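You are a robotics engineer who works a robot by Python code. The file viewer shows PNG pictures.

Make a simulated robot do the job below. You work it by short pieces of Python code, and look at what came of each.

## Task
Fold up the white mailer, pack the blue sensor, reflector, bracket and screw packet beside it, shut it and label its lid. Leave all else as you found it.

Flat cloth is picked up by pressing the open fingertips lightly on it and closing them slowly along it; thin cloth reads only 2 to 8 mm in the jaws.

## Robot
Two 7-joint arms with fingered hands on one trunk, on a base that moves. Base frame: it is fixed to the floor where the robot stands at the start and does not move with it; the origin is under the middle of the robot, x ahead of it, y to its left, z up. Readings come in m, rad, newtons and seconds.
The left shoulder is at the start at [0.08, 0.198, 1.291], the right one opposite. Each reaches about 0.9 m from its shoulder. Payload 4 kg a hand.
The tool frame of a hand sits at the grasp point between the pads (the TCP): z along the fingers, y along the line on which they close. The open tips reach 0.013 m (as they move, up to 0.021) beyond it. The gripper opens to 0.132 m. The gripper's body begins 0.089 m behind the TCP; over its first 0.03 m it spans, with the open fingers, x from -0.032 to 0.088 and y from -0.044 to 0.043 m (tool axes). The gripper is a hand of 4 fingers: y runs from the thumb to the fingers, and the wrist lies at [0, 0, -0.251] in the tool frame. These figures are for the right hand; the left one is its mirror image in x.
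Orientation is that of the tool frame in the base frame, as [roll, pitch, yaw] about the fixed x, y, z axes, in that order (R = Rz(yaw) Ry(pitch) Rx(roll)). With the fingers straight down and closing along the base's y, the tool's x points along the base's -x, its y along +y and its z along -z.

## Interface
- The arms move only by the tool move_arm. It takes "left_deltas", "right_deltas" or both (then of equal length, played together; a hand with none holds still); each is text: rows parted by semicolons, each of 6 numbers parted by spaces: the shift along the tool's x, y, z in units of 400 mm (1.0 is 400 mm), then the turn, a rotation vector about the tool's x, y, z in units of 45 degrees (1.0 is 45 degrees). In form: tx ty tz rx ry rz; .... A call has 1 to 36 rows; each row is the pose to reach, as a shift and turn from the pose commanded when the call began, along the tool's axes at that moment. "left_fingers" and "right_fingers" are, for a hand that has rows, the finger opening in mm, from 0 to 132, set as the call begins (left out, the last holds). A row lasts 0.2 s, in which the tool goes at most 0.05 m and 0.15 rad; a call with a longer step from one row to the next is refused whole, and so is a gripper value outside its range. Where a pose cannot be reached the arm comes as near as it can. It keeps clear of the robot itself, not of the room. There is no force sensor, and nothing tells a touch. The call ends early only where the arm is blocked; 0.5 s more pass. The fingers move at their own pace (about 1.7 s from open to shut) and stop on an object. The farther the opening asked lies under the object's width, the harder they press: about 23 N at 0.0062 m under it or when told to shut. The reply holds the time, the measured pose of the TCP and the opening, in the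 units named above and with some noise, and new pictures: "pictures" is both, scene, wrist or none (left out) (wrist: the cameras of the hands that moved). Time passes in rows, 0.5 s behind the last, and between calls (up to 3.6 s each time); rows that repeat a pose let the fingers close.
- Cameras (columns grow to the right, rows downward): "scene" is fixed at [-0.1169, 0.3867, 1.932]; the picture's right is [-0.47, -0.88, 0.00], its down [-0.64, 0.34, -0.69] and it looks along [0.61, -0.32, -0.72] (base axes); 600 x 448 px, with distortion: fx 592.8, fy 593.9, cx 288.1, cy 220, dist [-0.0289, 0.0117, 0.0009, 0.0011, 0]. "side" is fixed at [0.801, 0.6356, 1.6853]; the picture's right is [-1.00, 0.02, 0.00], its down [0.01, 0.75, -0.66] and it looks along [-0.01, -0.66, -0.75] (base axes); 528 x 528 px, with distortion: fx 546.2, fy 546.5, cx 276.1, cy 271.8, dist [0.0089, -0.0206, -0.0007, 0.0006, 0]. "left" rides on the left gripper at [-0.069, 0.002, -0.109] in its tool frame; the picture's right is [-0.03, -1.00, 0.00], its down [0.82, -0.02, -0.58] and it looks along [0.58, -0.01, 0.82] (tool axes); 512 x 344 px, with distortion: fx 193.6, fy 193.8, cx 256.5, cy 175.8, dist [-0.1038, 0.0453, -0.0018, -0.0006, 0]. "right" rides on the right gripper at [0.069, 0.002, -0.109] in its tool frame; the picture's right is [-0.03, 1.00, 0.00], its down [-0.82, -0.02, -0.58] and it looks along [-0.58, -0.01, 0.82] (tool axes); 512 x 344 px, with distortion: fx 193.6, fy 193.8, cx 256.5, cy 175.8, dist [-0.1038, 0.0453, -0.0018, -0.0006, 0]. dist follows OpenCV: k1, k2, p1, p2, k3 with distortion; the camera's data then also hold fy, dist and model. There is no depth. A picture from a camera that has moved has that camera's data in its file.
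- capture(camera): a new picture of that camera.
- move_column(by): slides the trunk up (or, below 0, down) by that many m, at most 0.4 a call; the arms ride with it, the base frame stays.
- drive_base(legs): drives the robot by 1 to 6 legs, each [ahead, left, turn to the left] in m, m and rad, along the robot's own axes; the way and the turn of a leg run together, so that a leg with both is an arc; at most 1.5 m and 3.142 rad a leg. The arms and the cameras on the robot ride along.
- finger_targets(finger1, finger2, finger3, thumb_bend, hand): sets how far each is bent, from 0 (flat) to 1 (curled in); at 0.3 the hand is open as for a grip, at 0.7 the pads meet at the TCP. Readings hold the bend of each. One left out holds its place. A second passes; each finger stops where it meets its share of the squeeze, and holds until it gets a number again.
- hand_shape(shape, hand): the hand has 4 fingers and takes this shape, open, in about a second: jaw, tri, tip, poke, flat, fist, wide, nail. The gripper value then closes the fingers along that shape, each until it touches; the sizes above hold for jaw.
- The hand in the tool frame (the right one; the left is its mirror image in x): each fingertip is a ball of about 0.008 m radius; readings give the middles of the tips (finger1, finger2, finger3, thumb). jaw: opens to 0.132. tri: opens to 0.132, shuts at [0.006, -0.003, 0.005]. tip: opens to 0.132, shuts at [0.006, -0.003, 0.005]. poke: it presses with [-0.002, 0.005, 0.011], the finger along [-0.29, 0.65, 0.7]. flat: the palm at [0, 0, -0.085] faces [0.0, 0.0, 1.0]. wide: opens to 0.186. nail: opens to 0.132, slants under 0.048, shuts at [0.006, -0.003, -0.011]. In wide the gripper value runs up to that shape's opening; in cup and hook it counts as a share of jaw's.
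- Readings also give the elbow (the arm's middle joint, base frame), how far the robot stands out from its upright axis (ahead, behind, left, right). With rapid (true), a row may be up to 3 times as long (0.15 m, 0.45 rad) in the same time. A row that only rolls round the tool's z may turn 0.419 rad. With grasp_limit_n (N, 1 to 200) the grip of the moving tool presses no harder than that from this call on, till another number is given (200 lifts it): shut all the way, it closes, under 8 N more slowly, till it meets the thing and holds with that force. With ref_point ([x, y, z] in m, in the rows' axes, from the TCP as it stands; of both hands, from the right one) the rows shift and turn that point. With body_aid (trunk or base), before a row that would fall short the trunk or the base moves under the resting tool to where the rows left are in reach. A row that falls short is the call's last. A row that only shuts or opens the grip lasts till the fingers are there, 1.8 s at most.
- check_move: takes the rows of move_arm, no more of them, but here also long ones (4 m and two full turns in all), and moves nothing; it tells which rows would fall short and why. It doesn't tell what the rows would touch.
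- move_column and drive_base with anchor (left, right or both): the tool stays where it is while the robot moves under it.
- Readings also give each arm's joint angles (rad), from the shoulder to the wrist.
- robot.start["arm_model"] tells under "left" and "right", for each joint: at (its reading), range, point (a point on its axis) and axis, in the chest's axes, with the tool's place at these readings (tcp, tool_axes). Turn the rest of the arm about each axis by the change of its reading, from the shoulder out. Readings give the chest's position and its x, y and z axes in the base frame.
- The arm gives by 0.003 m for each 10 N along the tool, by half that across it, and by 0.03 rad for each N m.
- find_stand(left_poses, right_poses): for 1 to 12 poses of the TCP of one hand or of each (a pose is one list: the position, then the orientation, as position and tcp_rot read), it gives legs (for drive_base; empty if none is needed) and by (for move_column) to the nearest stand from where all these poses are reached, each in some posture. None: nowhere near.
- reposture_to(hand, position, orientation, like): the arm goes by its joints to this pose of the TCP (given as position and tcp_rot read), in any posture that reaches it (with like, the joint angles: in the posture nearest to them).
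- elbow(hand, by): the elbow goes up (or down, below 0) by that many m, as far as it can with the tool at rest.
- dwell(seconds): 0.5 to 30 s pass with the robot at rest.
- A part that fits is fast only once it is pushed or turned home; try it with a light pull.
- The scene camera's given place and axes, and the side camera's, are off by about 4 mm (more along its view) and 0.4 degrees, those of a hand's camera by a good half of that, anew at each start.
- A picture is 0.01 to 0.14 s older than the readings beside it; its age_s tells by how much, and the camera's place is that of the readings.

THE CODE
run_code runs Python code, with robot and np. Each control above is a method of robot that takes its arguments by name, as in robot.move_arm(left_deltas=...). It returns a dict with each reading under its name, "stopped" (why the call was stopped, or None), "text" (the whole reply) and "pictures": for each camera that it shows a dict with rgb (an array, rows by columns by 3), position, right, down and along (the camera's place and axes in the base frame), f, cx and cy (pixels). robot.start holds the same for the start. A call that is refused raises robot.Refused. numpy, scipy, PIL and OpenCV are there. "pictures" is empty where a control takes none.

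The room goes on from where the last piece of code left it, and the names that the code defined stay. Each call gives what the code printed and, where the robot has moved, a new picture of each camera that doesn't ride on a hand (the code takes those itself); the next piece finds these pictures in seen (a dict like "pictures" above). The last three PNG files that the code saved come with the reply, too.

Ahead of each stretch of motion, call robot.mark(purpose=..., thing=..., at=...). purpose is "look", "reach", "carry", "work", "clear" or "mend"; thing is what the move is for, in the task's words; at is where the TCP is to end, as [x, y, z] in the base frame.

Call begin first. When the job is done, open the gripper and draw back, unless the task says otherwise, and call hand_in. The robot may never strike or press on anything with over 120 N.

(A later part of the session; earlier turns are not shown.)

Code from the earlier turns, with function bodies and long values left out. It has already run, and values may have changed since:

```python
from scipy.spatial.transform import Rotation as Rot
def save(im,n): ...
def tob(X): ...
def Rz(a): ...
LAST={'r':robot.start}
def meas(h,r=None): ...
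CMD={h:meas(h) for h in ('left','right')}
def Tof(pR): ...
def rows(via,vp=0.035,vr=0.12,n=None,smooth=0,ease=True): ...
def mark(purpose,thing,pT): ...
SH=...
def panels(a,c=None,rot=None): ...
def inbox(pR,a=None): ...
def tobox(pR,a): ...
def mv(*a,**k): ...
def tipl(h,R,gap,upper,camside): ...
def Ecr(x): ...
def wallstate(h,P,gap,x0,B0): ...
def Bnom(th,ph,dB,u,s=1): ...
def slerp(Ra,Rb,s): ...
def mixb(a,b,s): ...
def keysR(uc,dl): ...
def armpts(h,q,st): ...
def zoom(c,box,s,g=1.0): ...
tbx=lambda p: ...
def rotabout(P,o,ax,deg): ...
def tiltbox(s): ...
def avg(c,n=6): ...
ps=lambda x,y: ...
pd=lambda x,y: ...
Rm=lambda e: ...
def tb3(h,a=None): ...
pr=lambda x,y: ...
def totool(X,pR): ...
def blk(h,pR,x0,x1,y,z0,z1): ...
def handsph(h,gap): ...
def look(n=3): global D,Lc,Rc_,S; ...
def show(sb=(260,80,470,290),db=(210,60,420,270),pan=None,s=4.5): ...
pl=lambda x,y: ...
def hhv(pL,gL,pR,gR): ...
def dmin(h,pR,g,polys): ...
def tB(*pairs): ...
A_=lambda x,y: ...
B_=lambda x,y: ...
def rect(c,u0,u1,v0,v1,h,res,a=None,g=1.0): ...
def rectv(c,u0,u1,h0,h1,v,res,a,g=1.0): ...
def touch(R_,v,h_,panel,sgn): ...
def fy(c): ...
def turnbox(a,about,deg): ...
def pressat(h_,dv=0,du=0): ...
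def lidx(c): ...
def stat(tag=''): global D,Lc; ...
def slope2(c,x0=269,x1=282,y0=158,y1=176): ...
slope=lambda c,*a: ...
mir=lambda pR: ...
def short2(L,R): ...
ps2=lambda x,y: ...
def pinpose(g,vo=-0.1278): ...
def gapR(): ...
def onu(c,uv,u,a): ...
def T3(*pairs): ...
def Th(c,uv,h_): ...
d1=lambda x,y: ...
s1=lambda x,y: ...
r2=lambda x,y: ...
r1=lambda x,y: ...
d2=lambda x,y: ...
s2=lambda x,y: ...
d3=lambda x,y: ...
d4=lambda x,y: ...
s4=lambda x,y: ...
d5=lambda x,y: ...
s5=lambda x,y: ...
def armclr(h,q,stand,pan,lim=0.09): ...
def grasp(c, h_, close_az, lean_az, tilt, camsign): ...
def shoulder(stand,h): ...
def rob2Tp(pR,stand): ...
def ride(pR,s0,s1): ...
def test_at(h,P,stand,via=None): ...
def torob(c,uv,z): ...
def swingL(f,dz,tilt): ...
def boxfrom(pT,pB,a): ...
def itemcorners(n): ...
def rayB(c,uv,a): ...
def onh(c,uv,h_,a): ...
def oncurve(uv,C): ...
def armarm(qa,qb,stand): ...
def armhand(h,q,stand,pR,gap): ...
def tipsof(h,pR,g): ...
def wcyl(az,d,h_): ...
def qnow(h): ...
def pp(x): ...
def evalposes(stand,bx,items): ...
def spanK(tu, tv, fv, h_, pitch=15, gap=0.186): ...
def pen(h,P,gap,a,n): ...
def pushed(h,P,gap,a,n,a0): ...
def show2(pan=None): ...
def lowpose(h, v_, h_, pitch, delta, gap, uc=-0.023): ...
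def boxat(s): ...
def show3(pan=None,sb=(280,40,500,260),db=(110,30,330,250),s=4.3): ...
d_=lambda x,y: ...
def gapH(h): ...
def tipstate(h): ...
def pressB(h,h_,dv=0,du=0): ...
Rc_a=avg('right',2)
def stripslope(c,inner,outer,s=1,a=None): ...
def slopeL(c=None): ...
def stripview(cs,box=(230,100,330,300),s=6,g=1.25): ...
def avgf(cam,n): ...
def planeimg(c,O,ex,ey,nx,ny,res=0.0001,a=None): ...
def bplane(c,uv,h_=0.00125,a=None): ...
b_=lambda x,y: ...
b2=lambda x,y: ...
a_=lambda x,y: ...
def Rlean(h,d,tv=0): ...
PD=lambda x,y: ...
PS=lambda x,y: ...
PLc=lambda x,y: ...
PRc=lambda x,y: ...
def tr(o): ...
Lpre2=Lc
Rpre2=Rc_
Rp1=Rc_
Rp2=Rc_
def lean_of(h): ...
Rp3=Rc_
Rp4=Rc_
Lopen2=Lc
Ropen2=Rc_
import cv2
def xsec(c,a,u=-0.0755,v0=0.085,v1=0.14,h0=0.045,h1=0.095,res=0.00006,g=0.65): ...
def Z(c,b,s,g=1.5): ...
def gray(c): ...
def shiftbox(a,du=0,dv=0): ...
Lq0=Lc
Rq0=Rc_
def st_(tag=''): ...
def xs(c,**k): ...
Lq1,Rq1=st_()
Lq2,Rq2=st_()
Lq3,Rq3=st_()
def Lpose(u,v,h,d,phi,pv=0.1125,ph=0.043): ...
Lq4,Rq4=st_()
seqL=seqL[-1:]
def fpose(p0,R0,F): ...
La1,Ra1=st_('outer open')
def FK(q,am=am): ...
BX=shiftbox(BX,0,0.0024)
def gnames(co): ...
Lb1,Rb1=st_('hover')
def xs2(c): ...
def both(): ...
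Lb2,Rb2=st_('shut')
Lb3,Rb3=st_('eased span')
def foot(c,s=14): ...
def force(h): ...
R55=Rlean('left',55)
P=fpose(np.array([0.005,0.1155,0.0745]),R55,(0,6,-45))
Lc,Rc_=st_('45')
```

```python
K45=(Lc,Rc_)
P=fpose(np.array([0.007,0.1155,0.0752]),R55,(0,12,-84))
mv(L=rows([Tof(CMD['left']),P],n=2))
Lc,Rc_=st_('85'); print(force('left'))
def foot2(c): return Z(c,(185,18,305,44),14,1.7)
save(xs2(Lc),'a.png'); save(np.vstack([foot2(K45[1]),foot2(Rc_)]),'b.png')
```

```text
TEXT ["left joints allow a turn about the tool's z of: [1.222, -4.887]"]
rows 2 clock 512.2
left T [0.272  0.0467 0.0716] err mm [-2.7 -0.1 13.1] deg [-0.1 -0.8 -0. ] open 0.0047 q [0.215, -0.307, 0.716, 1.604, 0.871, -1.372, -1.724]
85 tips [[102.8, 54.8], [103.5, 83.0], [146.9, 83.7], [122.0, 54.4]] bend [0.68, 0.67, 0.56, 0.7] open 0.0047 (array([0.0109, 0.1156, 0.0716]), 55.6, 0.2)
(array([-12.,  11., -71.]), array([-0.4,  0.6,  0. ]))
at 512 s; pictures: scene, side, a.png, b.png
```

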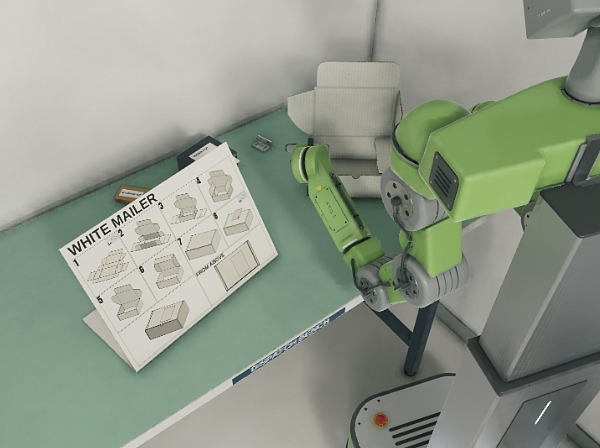

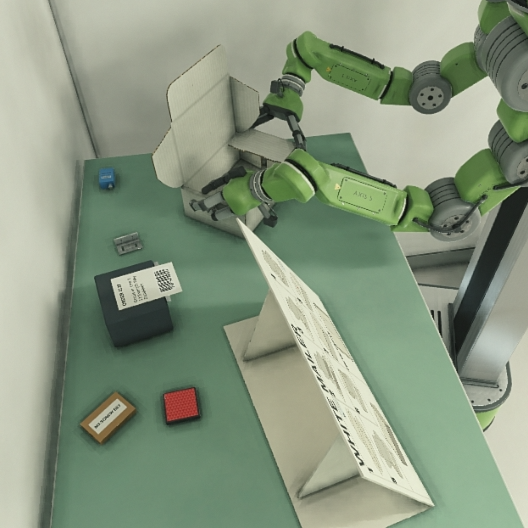

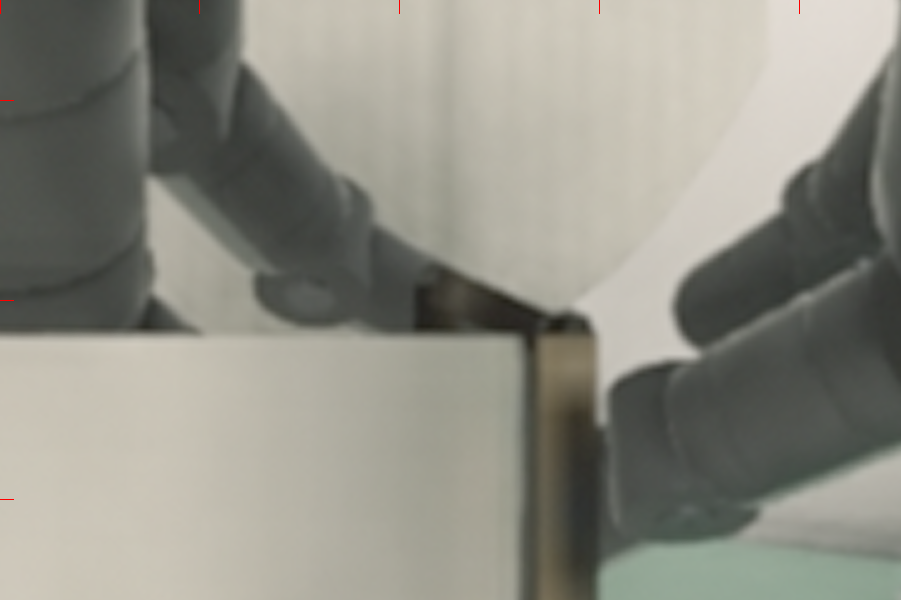

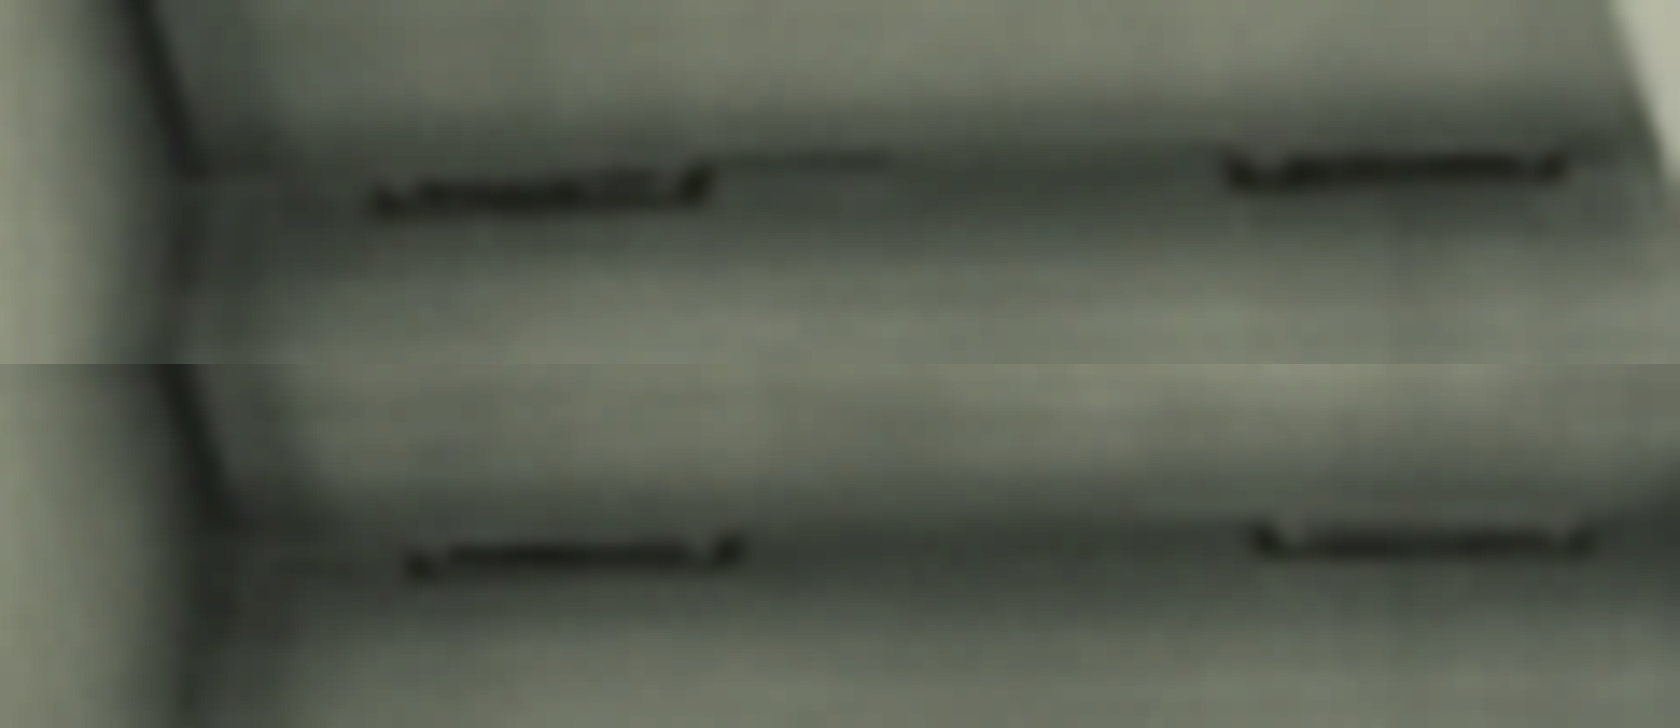

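```python
K85=(Lc,Rc_)
def iscam(x): return isinstance(x,dict) and 'rgb' in x and 'position' in x
found=[]
def walk(n,x,d=0):
    if iscam(x): found.append((n,x)); return
    if d>2: return
    if isinstance(x,(list,tuple)) and len(x)<40:
        for i,y in enumerate(x): walk(f'{n}[{i}]',y,d+1)
    elif isinstance(x,dict) and len(x)<60:
        for k,y in x.items(): walk(f'{n}[{k!r}]',y,d+1)
for n,x in list(globals().items()):
    if n.startswith('__') or n in('found','x'): continue
    try: walk(n,x)
    except Exception as e: pass
pR=np.array(Rc_['position'])
print(len(found))
for n,x in found:
    if np.asarray(x['rgb']).shape[:2]==(344,512):
        p=tobox((tob(np.array(x['position'])),np.eye(3)),BX)[0]
        al=Rz(-BX['rot'])@(tob(np.array(x['position'])+np.array(x['along']))-tob(np.array(x['position'])))
        print(n,np.round(p,3),np.round(al,2))
```

```text
-0.79]
obs2[0][0] [-0.114  0.069  0.125] [ 0.75  0.08 -0.65]
obs2[1][0] [-0.114  0.069  0.125] [ 0.75  0.08 -0.65]
obs2[2][0] [-0.114  0.069  0.125] [ 0.75  0.08 -0.65]
obs2[3][0] [-0.114  0.069  0.125] [ 0.75  0.08 -0.65]
obs2[4][0] [-0.114  0.069  0.125] [ 0.75  0.08 -0.65]
obs2[5][0] [-0.114  0.069  0.125] [ 0.75  0.08 -0.65]
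obs2[6][0] [-0.114  0.069  0.125] [ 0.75  0.08 -0.65]
obs2[7][0] [ 0.016 -0.249  0.201] [-0.02  0.48 -0.88]
obs2[8][0] [ 0.016 -0.249  0.201] [-0.02  0.48 -0.88]
obs2[9][0] [ 0.016 -0.249  0.201] [-0.02  0.48 -0.88]
obs2[10][0] [ 0.016 -0.249  0.201] [-0.02  0.48 -0.88]
obs2[11][0] [ 0.016 -0.249  0.201] [-0.02  0.48 -0.88]
obs2[12][0] [ 0.016 -0.249  0.201] [-0.02  0.48 -0.88]
obs2[13][0] [ 0.016 -0.249  0.201] [-0.02  0.48 -0.88]
obs2[14][0] [ 0.016 -0.249  0.201] [-0.02  0.48 -0.88]
obs2[15][0] [ 0.016 -0.249  0.201] [-0.02  0.48 -0.88]
obs2[16][0] [ 0.016 -0.249  0.201] [-0.02  0.48 -0.88]
obs2[17][0] [ 0.016 -0.249  0.201] [-0.02  0.48 -0.88]
obs3[0][0] [-0.301 -0.462 -0.057] [ 0.69  0.7  -0.18]
obs3[1][0] [-0.301 -0.462 -0.057] [ 0.69  0.7  -0.18]
obs3[2][0] [-0.301 -0.462 -0.057] [ 0.69  0.7  -0.18]
obs3[3][0] [-0.301 -0.462 -0.057] [ 0.69  0.7  -0.18]
obs3[4][0] [-0.301 -0.462 -0.057] [ 0.69  0.7  -0.18]
cr0 [-0.283 -0.227  0.11 ] [ 0.16  0.76 -0.63]
seq[0][1] [ 0.002 -0.168  0.172] [-0.02  0.38 -0.93]
seq[1][1] [ 0.002 -0.169  0.172] [-0.02  0.38 -0.93]
seq[2][1] [ 0.002 -0.169  0.172] [-0.02  0.38 -0.93]
seq[3][1] [ 0.    -0.168  0.172] [-0.02  0.38 -0.93]
seq[4][1] [ 0.    -0.168  0.172] [-0.02  0.38 -0.93]
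seq[5][1] [ 0.003 -0.165  0.172] [-0.02  0.37 -0.93]
La [-0.362  0.067  0.162] [ 0.68 -0.39 -0.62]
Ra [-0.209 -0.265  0.124] [-0.06  0.64 -0.77]
R2 [-0.139 -0.31   0.127] [-0.28  0.53 -0.8 ]
Lc_ [-0.326  0.065  0.145] [ 0.6   0.01 -0.8 ]
Rc_ [ 0.001 -0.162  0.173] [-0.02  0.34 -0.94]
Lc0 [-0.318 -0.009  0.122] [ 0.58  0.06 -0.81]
Rc0 [-0.33  -0.225  0.125] [ 0.76  0.05 -0.65]
Lc_before [-0.368  0.01   0.136] [ 0.8   0.03 -0.6 ]
Rc_before [-0.276 -0.043  0.182] [ 0.54  0.51 -0.67]
Lq2 [-0.117  0.111  0.107] [ 0.91  0.02 -0.41]
Rc_pre [-0.183 -0.278  0.129] [-0.13  0.62 -0.77]
Lc_pre [-0.366  0.034  0.124] [ 0.79 -0.09 -0.61]
Rc_p2 [-0.184 -0.276  0.128] [-0.12  0.62 -0.77]
Lc_p2 [-0.36  -0.001  0.124] [ 0.76  0.13 -0.64]
Rc_p [-0.273 -0.057  0.165] [ 0.57  0.59 -0.58]
Lpre [-0.36   0.003  0.126] [ 0.75  0.12 -0.65]
Lpin [-0.361  0.003  0.125] [ 0.75  0.12 -0.65]
l_ [-0.116  0.093  0.095] [ 0.91  0.12 -0.39]
obsL[0][0] [-0.361  0.003  0.125] [ 0.75  0.12 -0.65]
obsL[1][0] [-0.361  0.003  0.125] [ 0.75  0.12 -0.65]
obsL[2][0] [-0.361  0.003  0.125] [ 0.75  0.12 -0.65]
obsL[3][0] [-0.361  0.003  0.125] [ 0.75  0.12 -0.65]
obsL[4][0] [-0.361  0.003  0.125] [ 0.75  0.12 -0.65]
obsL[5][0] [-0.361  0.003  0.125] [ 0.75  0.12 -0.65]
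obsL[6][0] [-0.361  0.003  0.125] [ 0.75  0.12 -0.65]
obsL[7][0] [-0.361  0.003  0.125] [ 0.75  0.12 -0.65]
obsL[8][0] [-0.361  0.003  0.125] [ 0.75  0.12 -0.65]
obsL[9][0] [-0.361  0.003  0.125] [ 0.75  0.12 -0.65]
obsL[10][0] [-0.361  0.003  0.125] [ 0.75  0.12 -0.65]
obsL[11][0] [-0.361  0.003  0.125] [ 0.75  0.12 -0.65]
obsL[12][0] [-0.361  0.003  0.125] [ 0.75  0.12 -0.65]
RcA [-0.111 -0.339  0.268] [-0.08  0.56 -0.82]
obs4[0][0] [-0.315 -0.334  0.131] [ 0.68  0.68 -0.29]
obs4[1][0] [-0.315 -0.334  0.131] [ 0.68  0.68 -0.29]
obs4[2][0] [-0.315 -0.334  0.131] [ 0.68  0.68 -0.29]
obs4[3][0] [-0.315 -0.334  0.131] [ 0.68  0.68 -0.29]
obs4[4][0] [-0.315 -0.334  0.131] [ 0.68  0.68 -0.29]
obs4[5][0] [-0.315 -0.334  0.131] [ 0.68  0.68 -0.29]
Rpin [-0.329 -0.226  0.131] [ 0.76  0.06 -0.65]
RcP [-0.008  0.026  0.216] [ 0.35 -0.46 -0.82]
Rc_a [-0.012 -0.248  0.264] [-0.    0.35 -0.94]
Lc_0 [-0.115  0.064  0.128] [ 0.75  0.08 -0.65]
Lc1 [-0.113  0.061  0.126] [ 0.76  0.08 -0.65]
Lc2 [-0.113  0.064  0.126] [ 0.76  0.08 -0.65]
Lc3 [-0.113  0.064  0.126] [ 0.76  0.08 -0.65]
Rc3 [-0.039  0.007  0.167] [ 0.6   0.56 -0.57]
Lc4 [-0.114  0.065  0.126] [ 0.75  0.08 -0.65]
Rc4 [-0.038 -0.004  0.19 ] [ 0.6   0.54 -0.59]
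Lpre2 [-0.104  0.1    0.075] [ 0.98  0.01 -0.2 ]
Rpre2 [ 0.002 -0.168  0.172] [-0.02  0.38 -0.93]
Rp1 [ 0.002 -0.169  0.172] [-0.02  0.38 -0.93]
Rp2 [ 0.002 -0.169  0.172] [-0.02  0.38 -0.93]
Rp3 [ 0.    -0.168  0.172] [-0.02  0.38 -0.93]
Rp4 [ 0.    -0.168  0.172] [-0.02  0.38 -0.93]
Lopen2 [-0.105  0.1    0.076] [ 0.98  0.02 -0.18]
Ropen2 [ 0.003 -0.165  0.172] [-0.02  0.37 -0.93]
cams['c'] [-0.329 -0.226  0.131] [ 0.76  0.06 -0.65]
cams['R1'] [-0.209 -0.264  0.123] [-0.05  0.64 -0.77]
cams['Lc'] [-0.105  0.1    0.076] [ 0.98  0.02 -0.18]
cams['Rc1'] [-0.119 -0.247  0.27 ] [-0.08  0.56 -0.82]
cams['Lb'] [-0.322  0.039  0.128] [ 0.56  0.25 -0.79]
cams['cr0'] [-0.283 -0.227  0.11 ] [ 0.16  0.76 -0.63]
cams['La'] [-0.362  0.067  0.162] [ 0.68 -0.39 -0.62]
cams['Ra'] [-0.209 -0.265  0.124] [-0.06  0.64 -0.77]
cams['R2'] [-0.139 -0.31   0.127] [-0.28  0.53 -0.8 ]
cams['Lc_'] [-0.326  0.065  0.145] [ 0.6   0.01 -0.8 ]
cams['Rc_'] [ 0.003 -0.165  0.172] [-0.02  0.37 -0.93]
cams['Lc0'] [-0.318 -0.009  0.122] [ 0.58  0.06 -0.81]
cams['Rc0'] [-0.33  -0.225  0.125] [ 0.76  0.05 -0.65]
cams['Lc_before'] [-0.368  0.01   0.136] [ 0.8   0.03 -0.6 ]
cams['Rc_before'] [-0.276 -0.043  0.182] [ 0.54  0.51 -0.67]
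cams['Rc_pre'] [-0.183 -0.278  0.129] [-0.13  0.62 -0.77]
cams['Lc_pre'] [-0.366  0.034  0.124] [ 0.79 -0.09 -0.61]
cams['Rc_p2'] [-0.184 -0.276  0.128] [-0.12  0.62 -0.77]
cams['Lc_p2'] [-0.36  -0.001  0.124] [ 0.76  0.13 -0.64]
cams['Rc_p'] [-0.273 -0.057  0.165] [ 0.57  0.59 -0.58]
cams['Lpre'] [-0.36   0.003  0.126] [ 0.75  0.12 -0.65]
cams['Lpin'] [-0.361  0.003  0.125] [ 0.75  0.12 -0.65]
cams['RcA'] [-0.111 -0.339  0.268] [-0.08  0.56 -0.82]
cams['Rpin'] [-0.329 -0.226  0.131] [ 0.76  0.06 -0.65]
cams['RcP'] [-0.008  0.026  0.216] [ 0.35 -0.46 -0.82]
cams['Rc_a'] [-0.012 -0.248  0.264] [-0.    0.35 -0.94]
cams['Lc_0'] [-0.115  0.064  0.128] [ 0.75  0.08 -0.65]
cams['Lc1'] [-0.113  0.061  0.126] [ 0.76  0.08 -0.65]
cams['Lc2'] [-0.113  0.064  0.126] [ 0.76  0.08 -0.65]
cams['Lc3'] [-0.113  0.064  0.126] [ 0.76  0.08 -0.65]
cams['Rc3'] [-0.039  0.007  0.167] [ 0.6   0.56 -0.57]
cams['Lc4'] [-0.114  0.065  0.126] [ 0.75  0.08 -0.65]
cams['Rc4'] [-0.038 -0.004  0.19 ] [ 0.6   0.54 -0.59]
cams['Lpre2'] [-0.104  0.1    0.075] [ 0.98  0.01 -0.2 ]
cams['Rpre2'] [ 0.002 -0.168  0.172] [-0.02  0.38 -0.93]
cams['Rp1'] [ 0.002 -0.169  0.172] [-0.02  0.38 -0.93]
cams['Rp2'] [ 0.002 -0.169  0.172] [-0.02  0.38 -0.93]
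cams['Rp3'] [ 0.    -0.168  0.172] [-0.02  0.38 -0.93]
cams['Rp4'] [ 0.    -0.168  0.172] [-0.02  0.38 -0.93]
cams['Lopen2'] [-0.105  0.1    0.076] [ 0.98  0.02 -0.18]
cams['Ropen2'] [ 0.003 -0.165  0.172] [-0.02  0.37 -0.93]
Lq0 [-0.116  0.11   0.11 ] [ 0.91  0.02 -0.42]
Rq0 [ 0.002 -0.165  0.171] [-0.02  0.37 -0.93]
Lq1 [-0.116  0.11   0.11 ] [ 0.91  0.01 -0.42]
Rq1 [ 0.002 -0.166  0.171] [-0.02  0.37 -0.93]
Rq2 [ 0.002 -0.165  0.17 ] [-0.01  0.37 -0.93]
Lq3 [-0.117  0.108  0.104] [ 0.92  0.02 -0.4 ]
Rq3 [ 0.001 -0.166  0.171] [-0.02  0.37 -0.93]
Lq4 [-0.117  0.093  0.103] [ 0.91  0.12 -0.39]
Rq4 [ 0.001 -0.166  0.171] [-0.01  0.37 -0.93]
seqL[0] [-0.115  0.093  0.101] [ 0.91  0.12 -0.4 ]
seqL[1] [-0.116  0.094  0.097] [ 0.91  0.12 -0.4 ]
seqL[2] [-0.116  0.093  0.095] [ 0.91  0.12 -0.39]
seqR[0] [ 0.002 -0.165  0.171] [-0.01  0.37 -0.93]
seqR[1] [ 0.002 -0.165  0.171] [-0.01  0.37 -0.93]
seqR[2] [ 0.002 -0.166  0.171] [-0.01  0.37 -0.93]
La1 [-0.111  0.097  0.086] [ 0.91  0.12 -0.4 ]
Ra1 [ 0.003 -0.164  0.171] [-0.02  0.37 -0.93]
Lb1 [-0.126  0.108  0.094] [1.   0.01 0.  ]
Rb1 [ 0.002 -0.161  0.172] [-0.02  0.34 -0.94]
Lb2 [-0.124  0.115  0.086] [1.   0.02 0.01]
Rb2 [ 0.002 -0.161  0.172] [-0.02  0.34 -0.94]
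Lb3 [-0.124  0.114  0.086] [1.   0.02 0.01]
Rb3 [ 0.002 -0.161  0.172] [-0.02  0.34 -0.94]
K45[0] [-0.122  0.113  0.081] [1.   0.01 0.01]
K45[1] [ 0.003 -0.161  0.172] [-0.02  0.34 -0.94]
K85[0] [-0.119  0.115  0.077] [1.   0.01 0.02]
K85[1] [ 0.001 -0.162  0.173] [-0.02  0.34 -0.94]
at 512 s; pictures: none, as the robot has not moved
```

```python
print(SH['base'],SH['iL'],SH['eFL'],SH['oL'])
def floorv(c,a=None,u0=-0.085,u1=0.075,v0=0.06,v1=0.135,res=0.00012,g=0.6,h=0.0):
    a=a or BX
    us=np.arange(u0,u1,res); vs=np.arange(v1,v0,-res*2)
    U,V=np.meshgrid(us,vs)
    Pb=np.stack([U.ravel(),V.ravel(),np.full(U.size,h)],1)
    PT=Pb@Rz(a['rot']).T+np.array([a['cu'],a['cv'],0])
    o=tob(np.zeros(3)); M=np.stack([tob(e)-o for e in np.eye(3)],1)
    Pw=(PT-o)@M
    d=Pw-np.array(c['position'])
    x=d@np.array(c['right']); y=d@np.array(c['down']); z=d@np.array(c['along'])
    x/=z; y/=z; k1,k2,p1,p2,k3=c['dist']; r2=x*x+y*y; f=1+k1*r2+k2*r2*r2
    xd=x*f+2*p1*x*y+p2*(r2+2*x*x); yd=y*f+p1*(r2+2*y*y)+2*p2*x*y
    mx=(c['f']*xd+c['cx']).reshape(V.shape).astype(np.float32); my=(c['fy']*yd+c['cy']).reshape(V.shape).astype(np.float32)
    im=cv2.remap(np.asarray(c['rgb']).astype(np.float32),mx,my,cv2.INTER_CUBIC)
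    return (255*np.clip(im/140,0,1)**1.0).astype(np.uint8)
ims=[floorv(c,v0=0.075,v1=0.13,res=0.00018) for c in (Rpre2,Rp1,Rp2,Rp3,Rp4,Ropen2,Rq0,Rq1,Rq3,Rq4,Ra1,Rb1,Rb3,K45[1],K85[1],Rc_a)]
save(np.hstack([np.vstack(ims[:8]),np.vstack(ims[8:])]),'a.png')
```

```text
[(-0.0775, -0.1175), (0.0775, -0.1175), (0.0775, 0.1175), (-0.0775, 0.1175)] [(-0.075, 0.204), (0.075, 0.204), (0.071, 0.282), (-0.071, 0.282)] [(-0.0795, 0.115), (-0.154, 0.115), (-0.151, 0.166), (-0.138, 0.189), (-0.0805, 0.189)] [(-0.0775, 0.1175), (0.0775, 0.1175), (0.0775, 0.197), (-0.0775, 0.197)]
at 512 s; pictures: a.png
```

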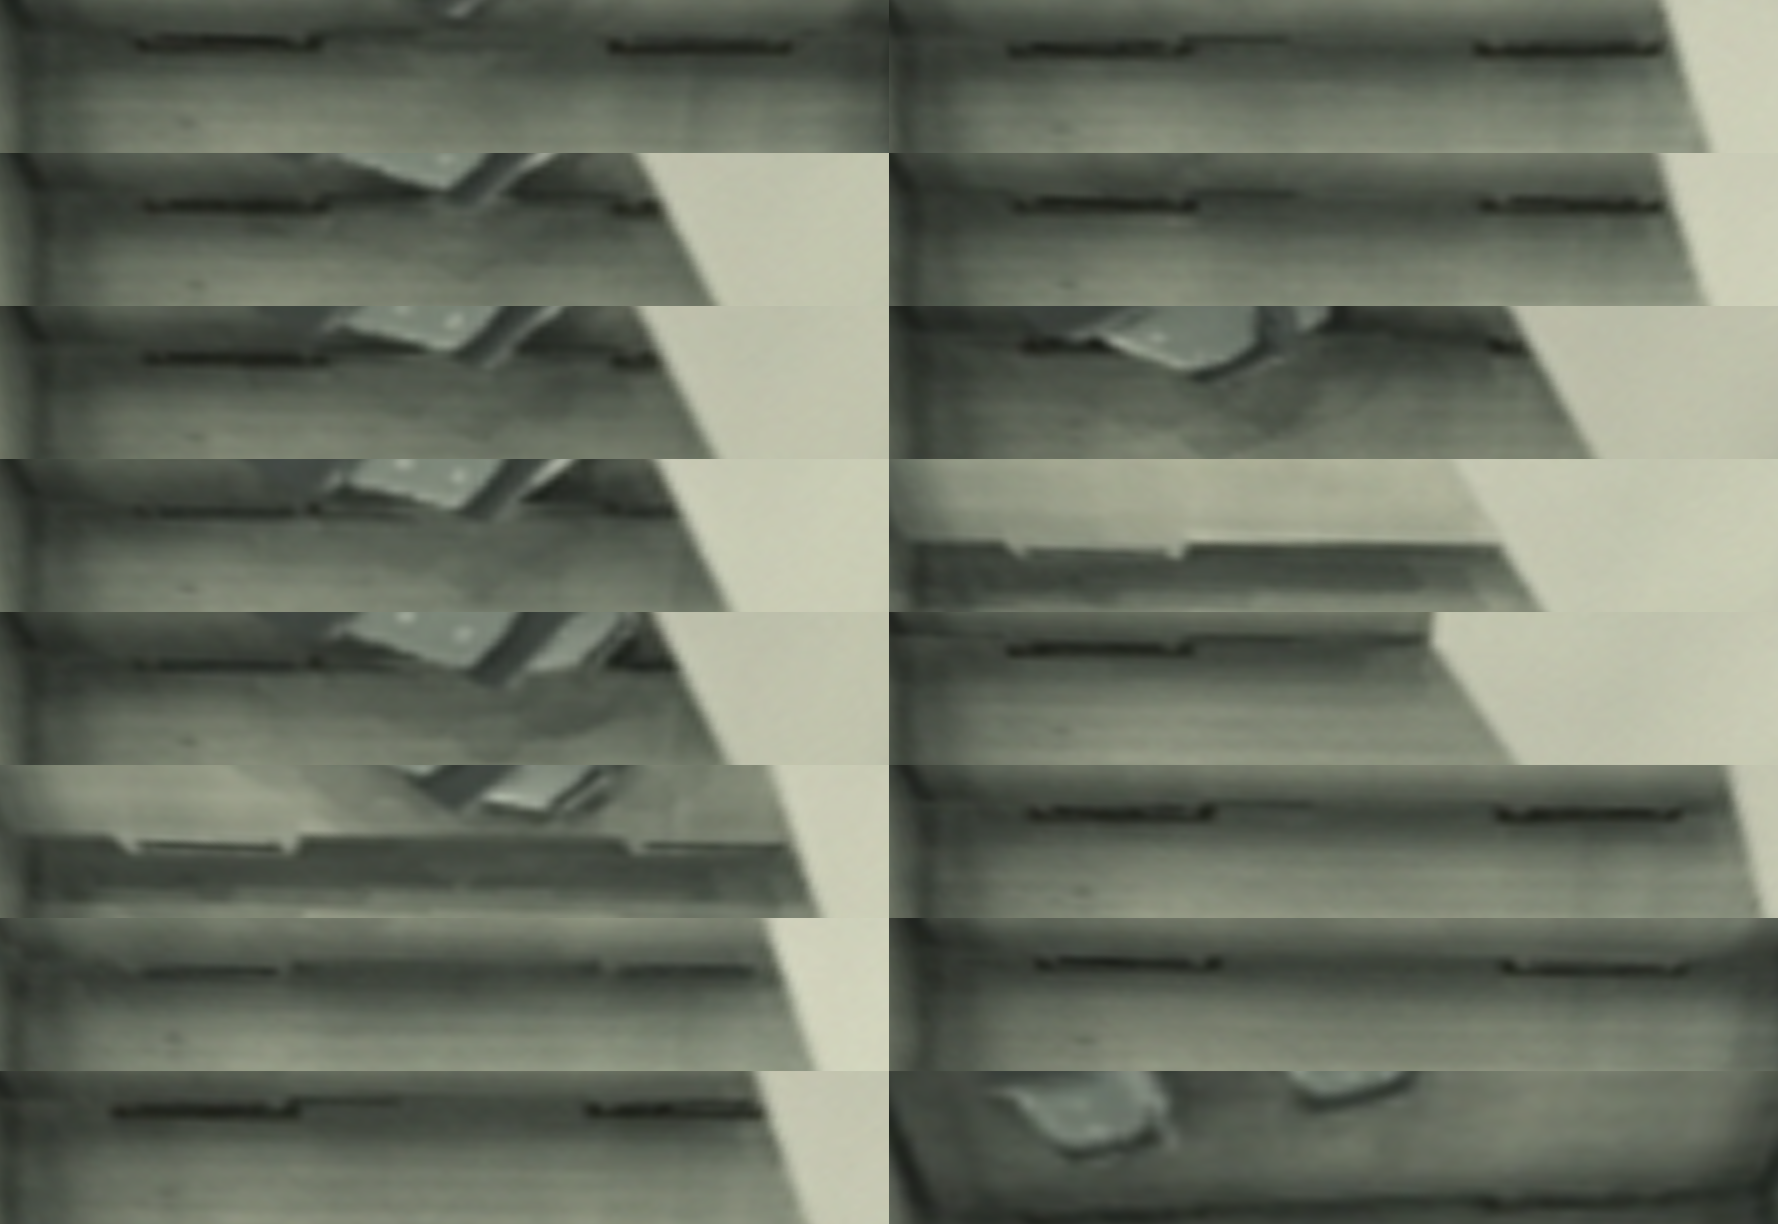

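```python
def xs3(c,t):
    im=xsec(c,BX,u=-0.072,v0=0.085,v1=0.135,h0=0.062,h1=0.096,res=0.00011).copy()
    cv2.putText(im,t,(20,30),0,0.9,(255,0,0),2); return im
L_=[('Lpre2',Lpre2),('Lopen2',Lopen2),('Lq0',Lq0),('Lq1',Lq1),('Lq2',Lq2),('Lq3',Lq3),('Lq4',Lq4),('s0',seqL[0]),('s1',seqL[1]),('s2',seqL[2]),('La1',La1),('Lb1',Lb1),('Lb2',Lb2),('Lb3',Lb3),('K45',K45[0]),('K85',K85[0])]
ims=[xs3(c,t) for t,c in L_]
save(np.vstack([np.hstack(ims[i:i+4]) for i in range(0,16,4)]),'a.png')
print([ (n) for n,x in found if np.asarray(x['rgb']).shape[:2]==(344,512) and '[' not in n])
```

```text
['c', 'R1', 'Lc', 'Rc1', 'Lb', 'cr0', 'La', 'Ra', 'R2', 'Lc_', 'Rc_', 'Lc0', 'Rc0', 'Lc_before', 'Rc_before', 'Lq2', 'Rc_pre', 'Lc_pre', 'Rc_p2', 'Lc_p2', 'Rc_p', 'Lpre', 'Lpin', 'l_', 'RcA', 'Rpin', 'RcP', 'Rc_a', 'Lc_0', 'Lc1', 'Lc2', 'Lc3', 'Rc3', 'Lc4', 'Rc4', 'Lpre2', 'Rpre2', 'Rp1', 'Rp2', 'Rp3', 'Rp4', 'Lopen2', 'Ropen2', 'Lq0', 'Rq0', 'Lq1', 'Rq1', 'Rq2', 'Lq3', 'Rq3', 'Lq4', 'Rq4', 'La1', 'Ra1', 'Lb1', 'Rb1', 'Lb2', 'Rb2', 'Lb3', 'Rb3']
at 512 s; pictures: a.png
```

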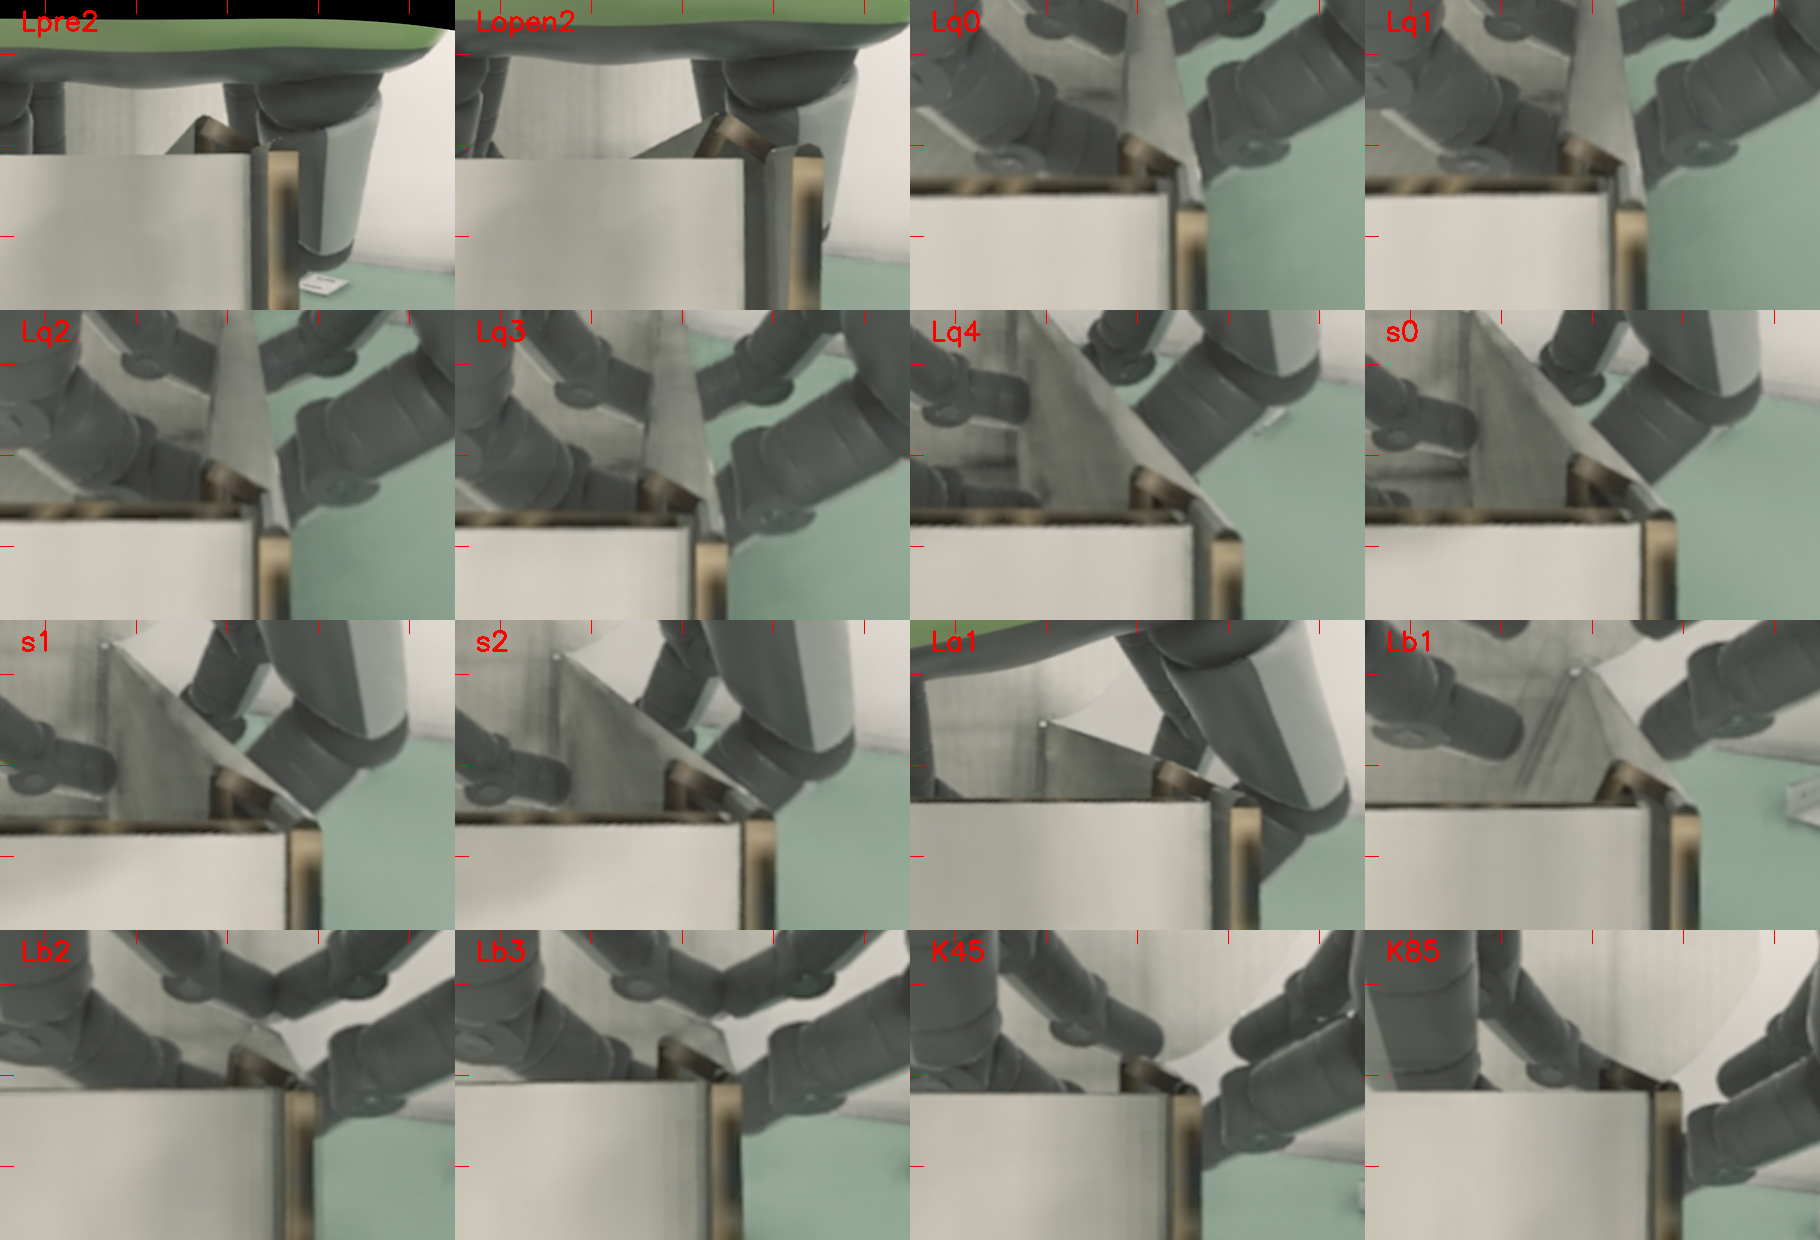

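```python
LAST['r']=robot.finger_targets(finger1=0.61,hand='left')
Lc,Rc_=st_('f1 off'); print(force('left'))
K86=(Lc,Rc_)
save(xs2(Lc),'a.png'); save(np.vstack([foot2(K85[1]),foot2(Rc_)]),'b.png')
```

```text
f1 off tips [[83.0, 52.2], [101.1, 81.3], [146.4, 82.2], [120.2, 53.4]] bend [0.56, 0.67, 0.55, 0.7] open 0.0216 (array([0.0123, 0.1152, 0.0699]), 56.0, 0.2)
(array([-15.,  14., -63.]), array([-0.7,  1. ,  0.2]))
at 514 s; pictures: scene, side, a.png, b.png
```

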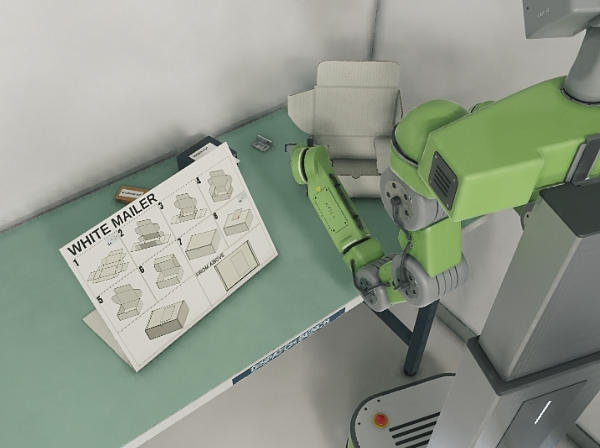

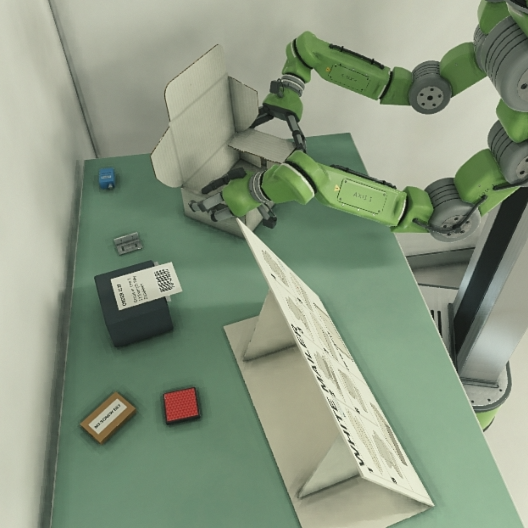

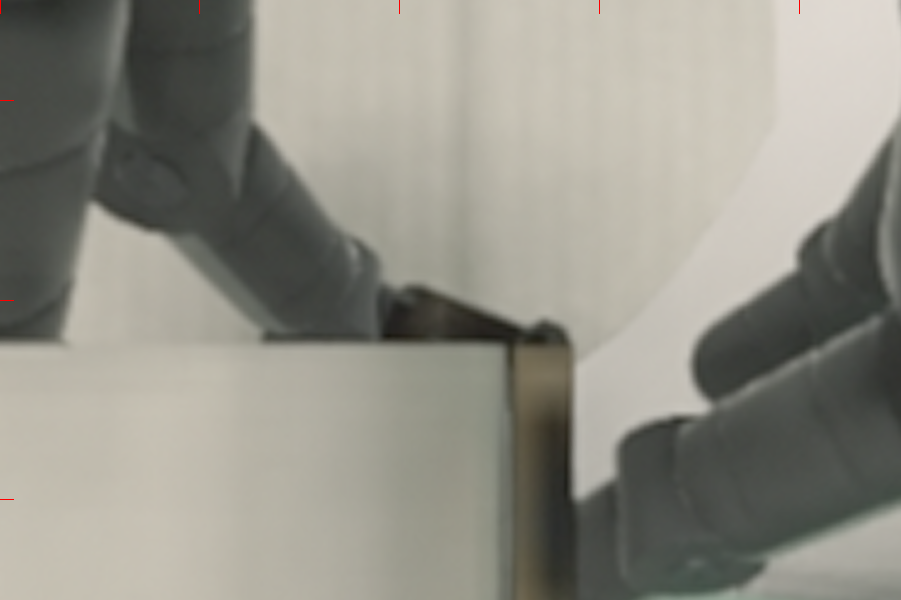

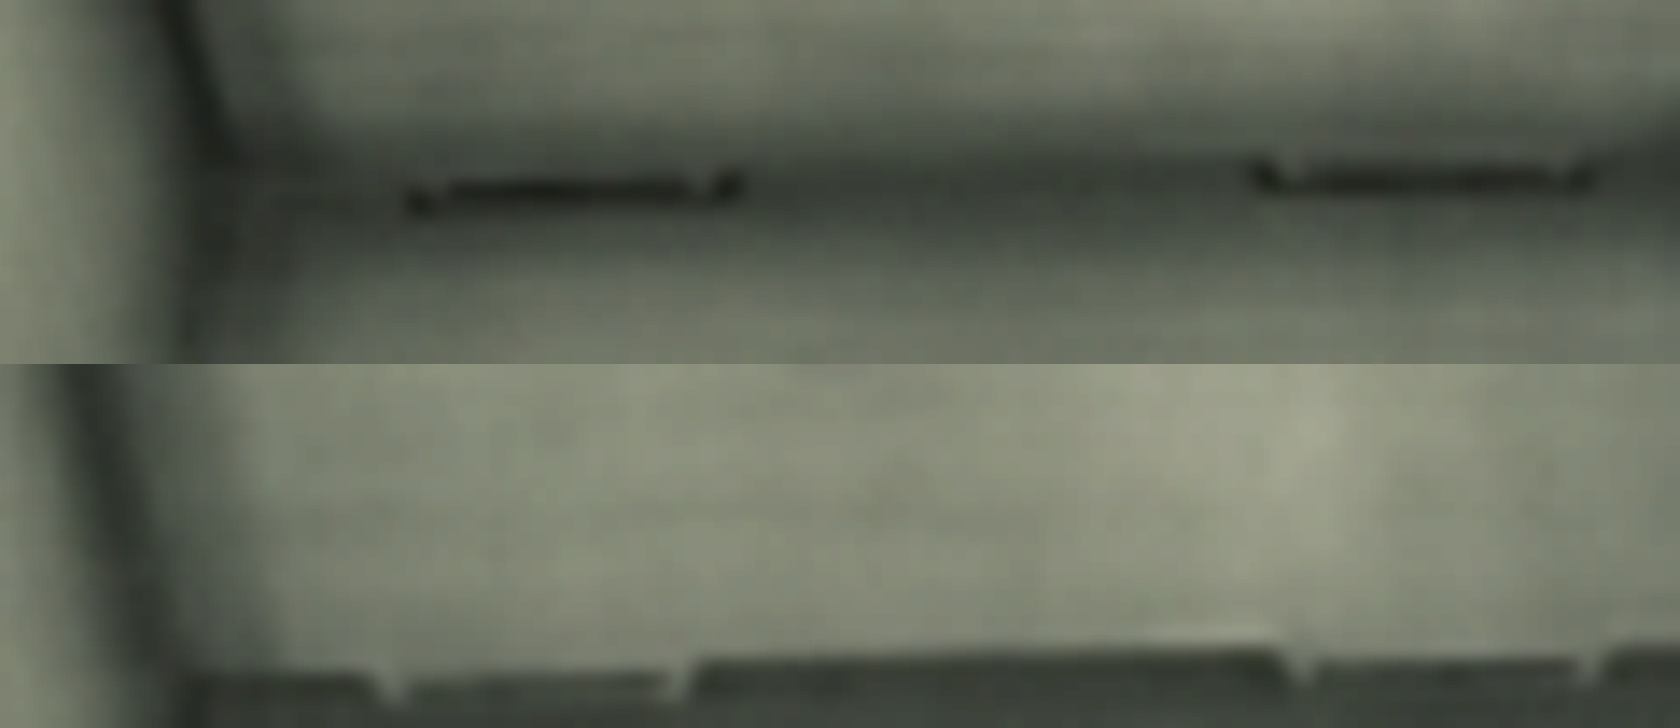

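```python
P=inbox((np.array([0.0115,0.1150,0.0825]),R55))
mark('mend','white mailer: left inner wall, pressing fingertip set anew',P[0])
mv(L=rows([Tof(CMD['left']),P],n=3))
Lc,Rc_=st_('up'); print(force('left'))
K87=(Lc,Rc_)
save(xs2(Lc),'c.png'); show3()
```

```text
TEXT ["left joints allow a turn about the tool's z of: [1.396, -4.887]"]
rows 3 clock 514.9
left T [0.2706 0.0436 0.0845] err mm [-1.5 -2.3  2. ] deg [ 0.3 -0.4 -0.2] open 0.0149 q [0.209, -0.314, 0.75, 1.621, 0.873, -1.424, -1.679]
up tips [[89.0, 67.3], [99.3, 95.3], [143.5, 96.5], [118.7, 67.4]] bend [0.61, 0.67, 0.55, 0.71] open 0.0149 (array([0.0118, 0.1123, 0.0845]), 55.1, 0.1)
(array([ -4.,  18., -12.]), array([-0.5,  0.1,  0.2]))
at 515 s; pictures: scene, side, c.png, a.png, b.png
```

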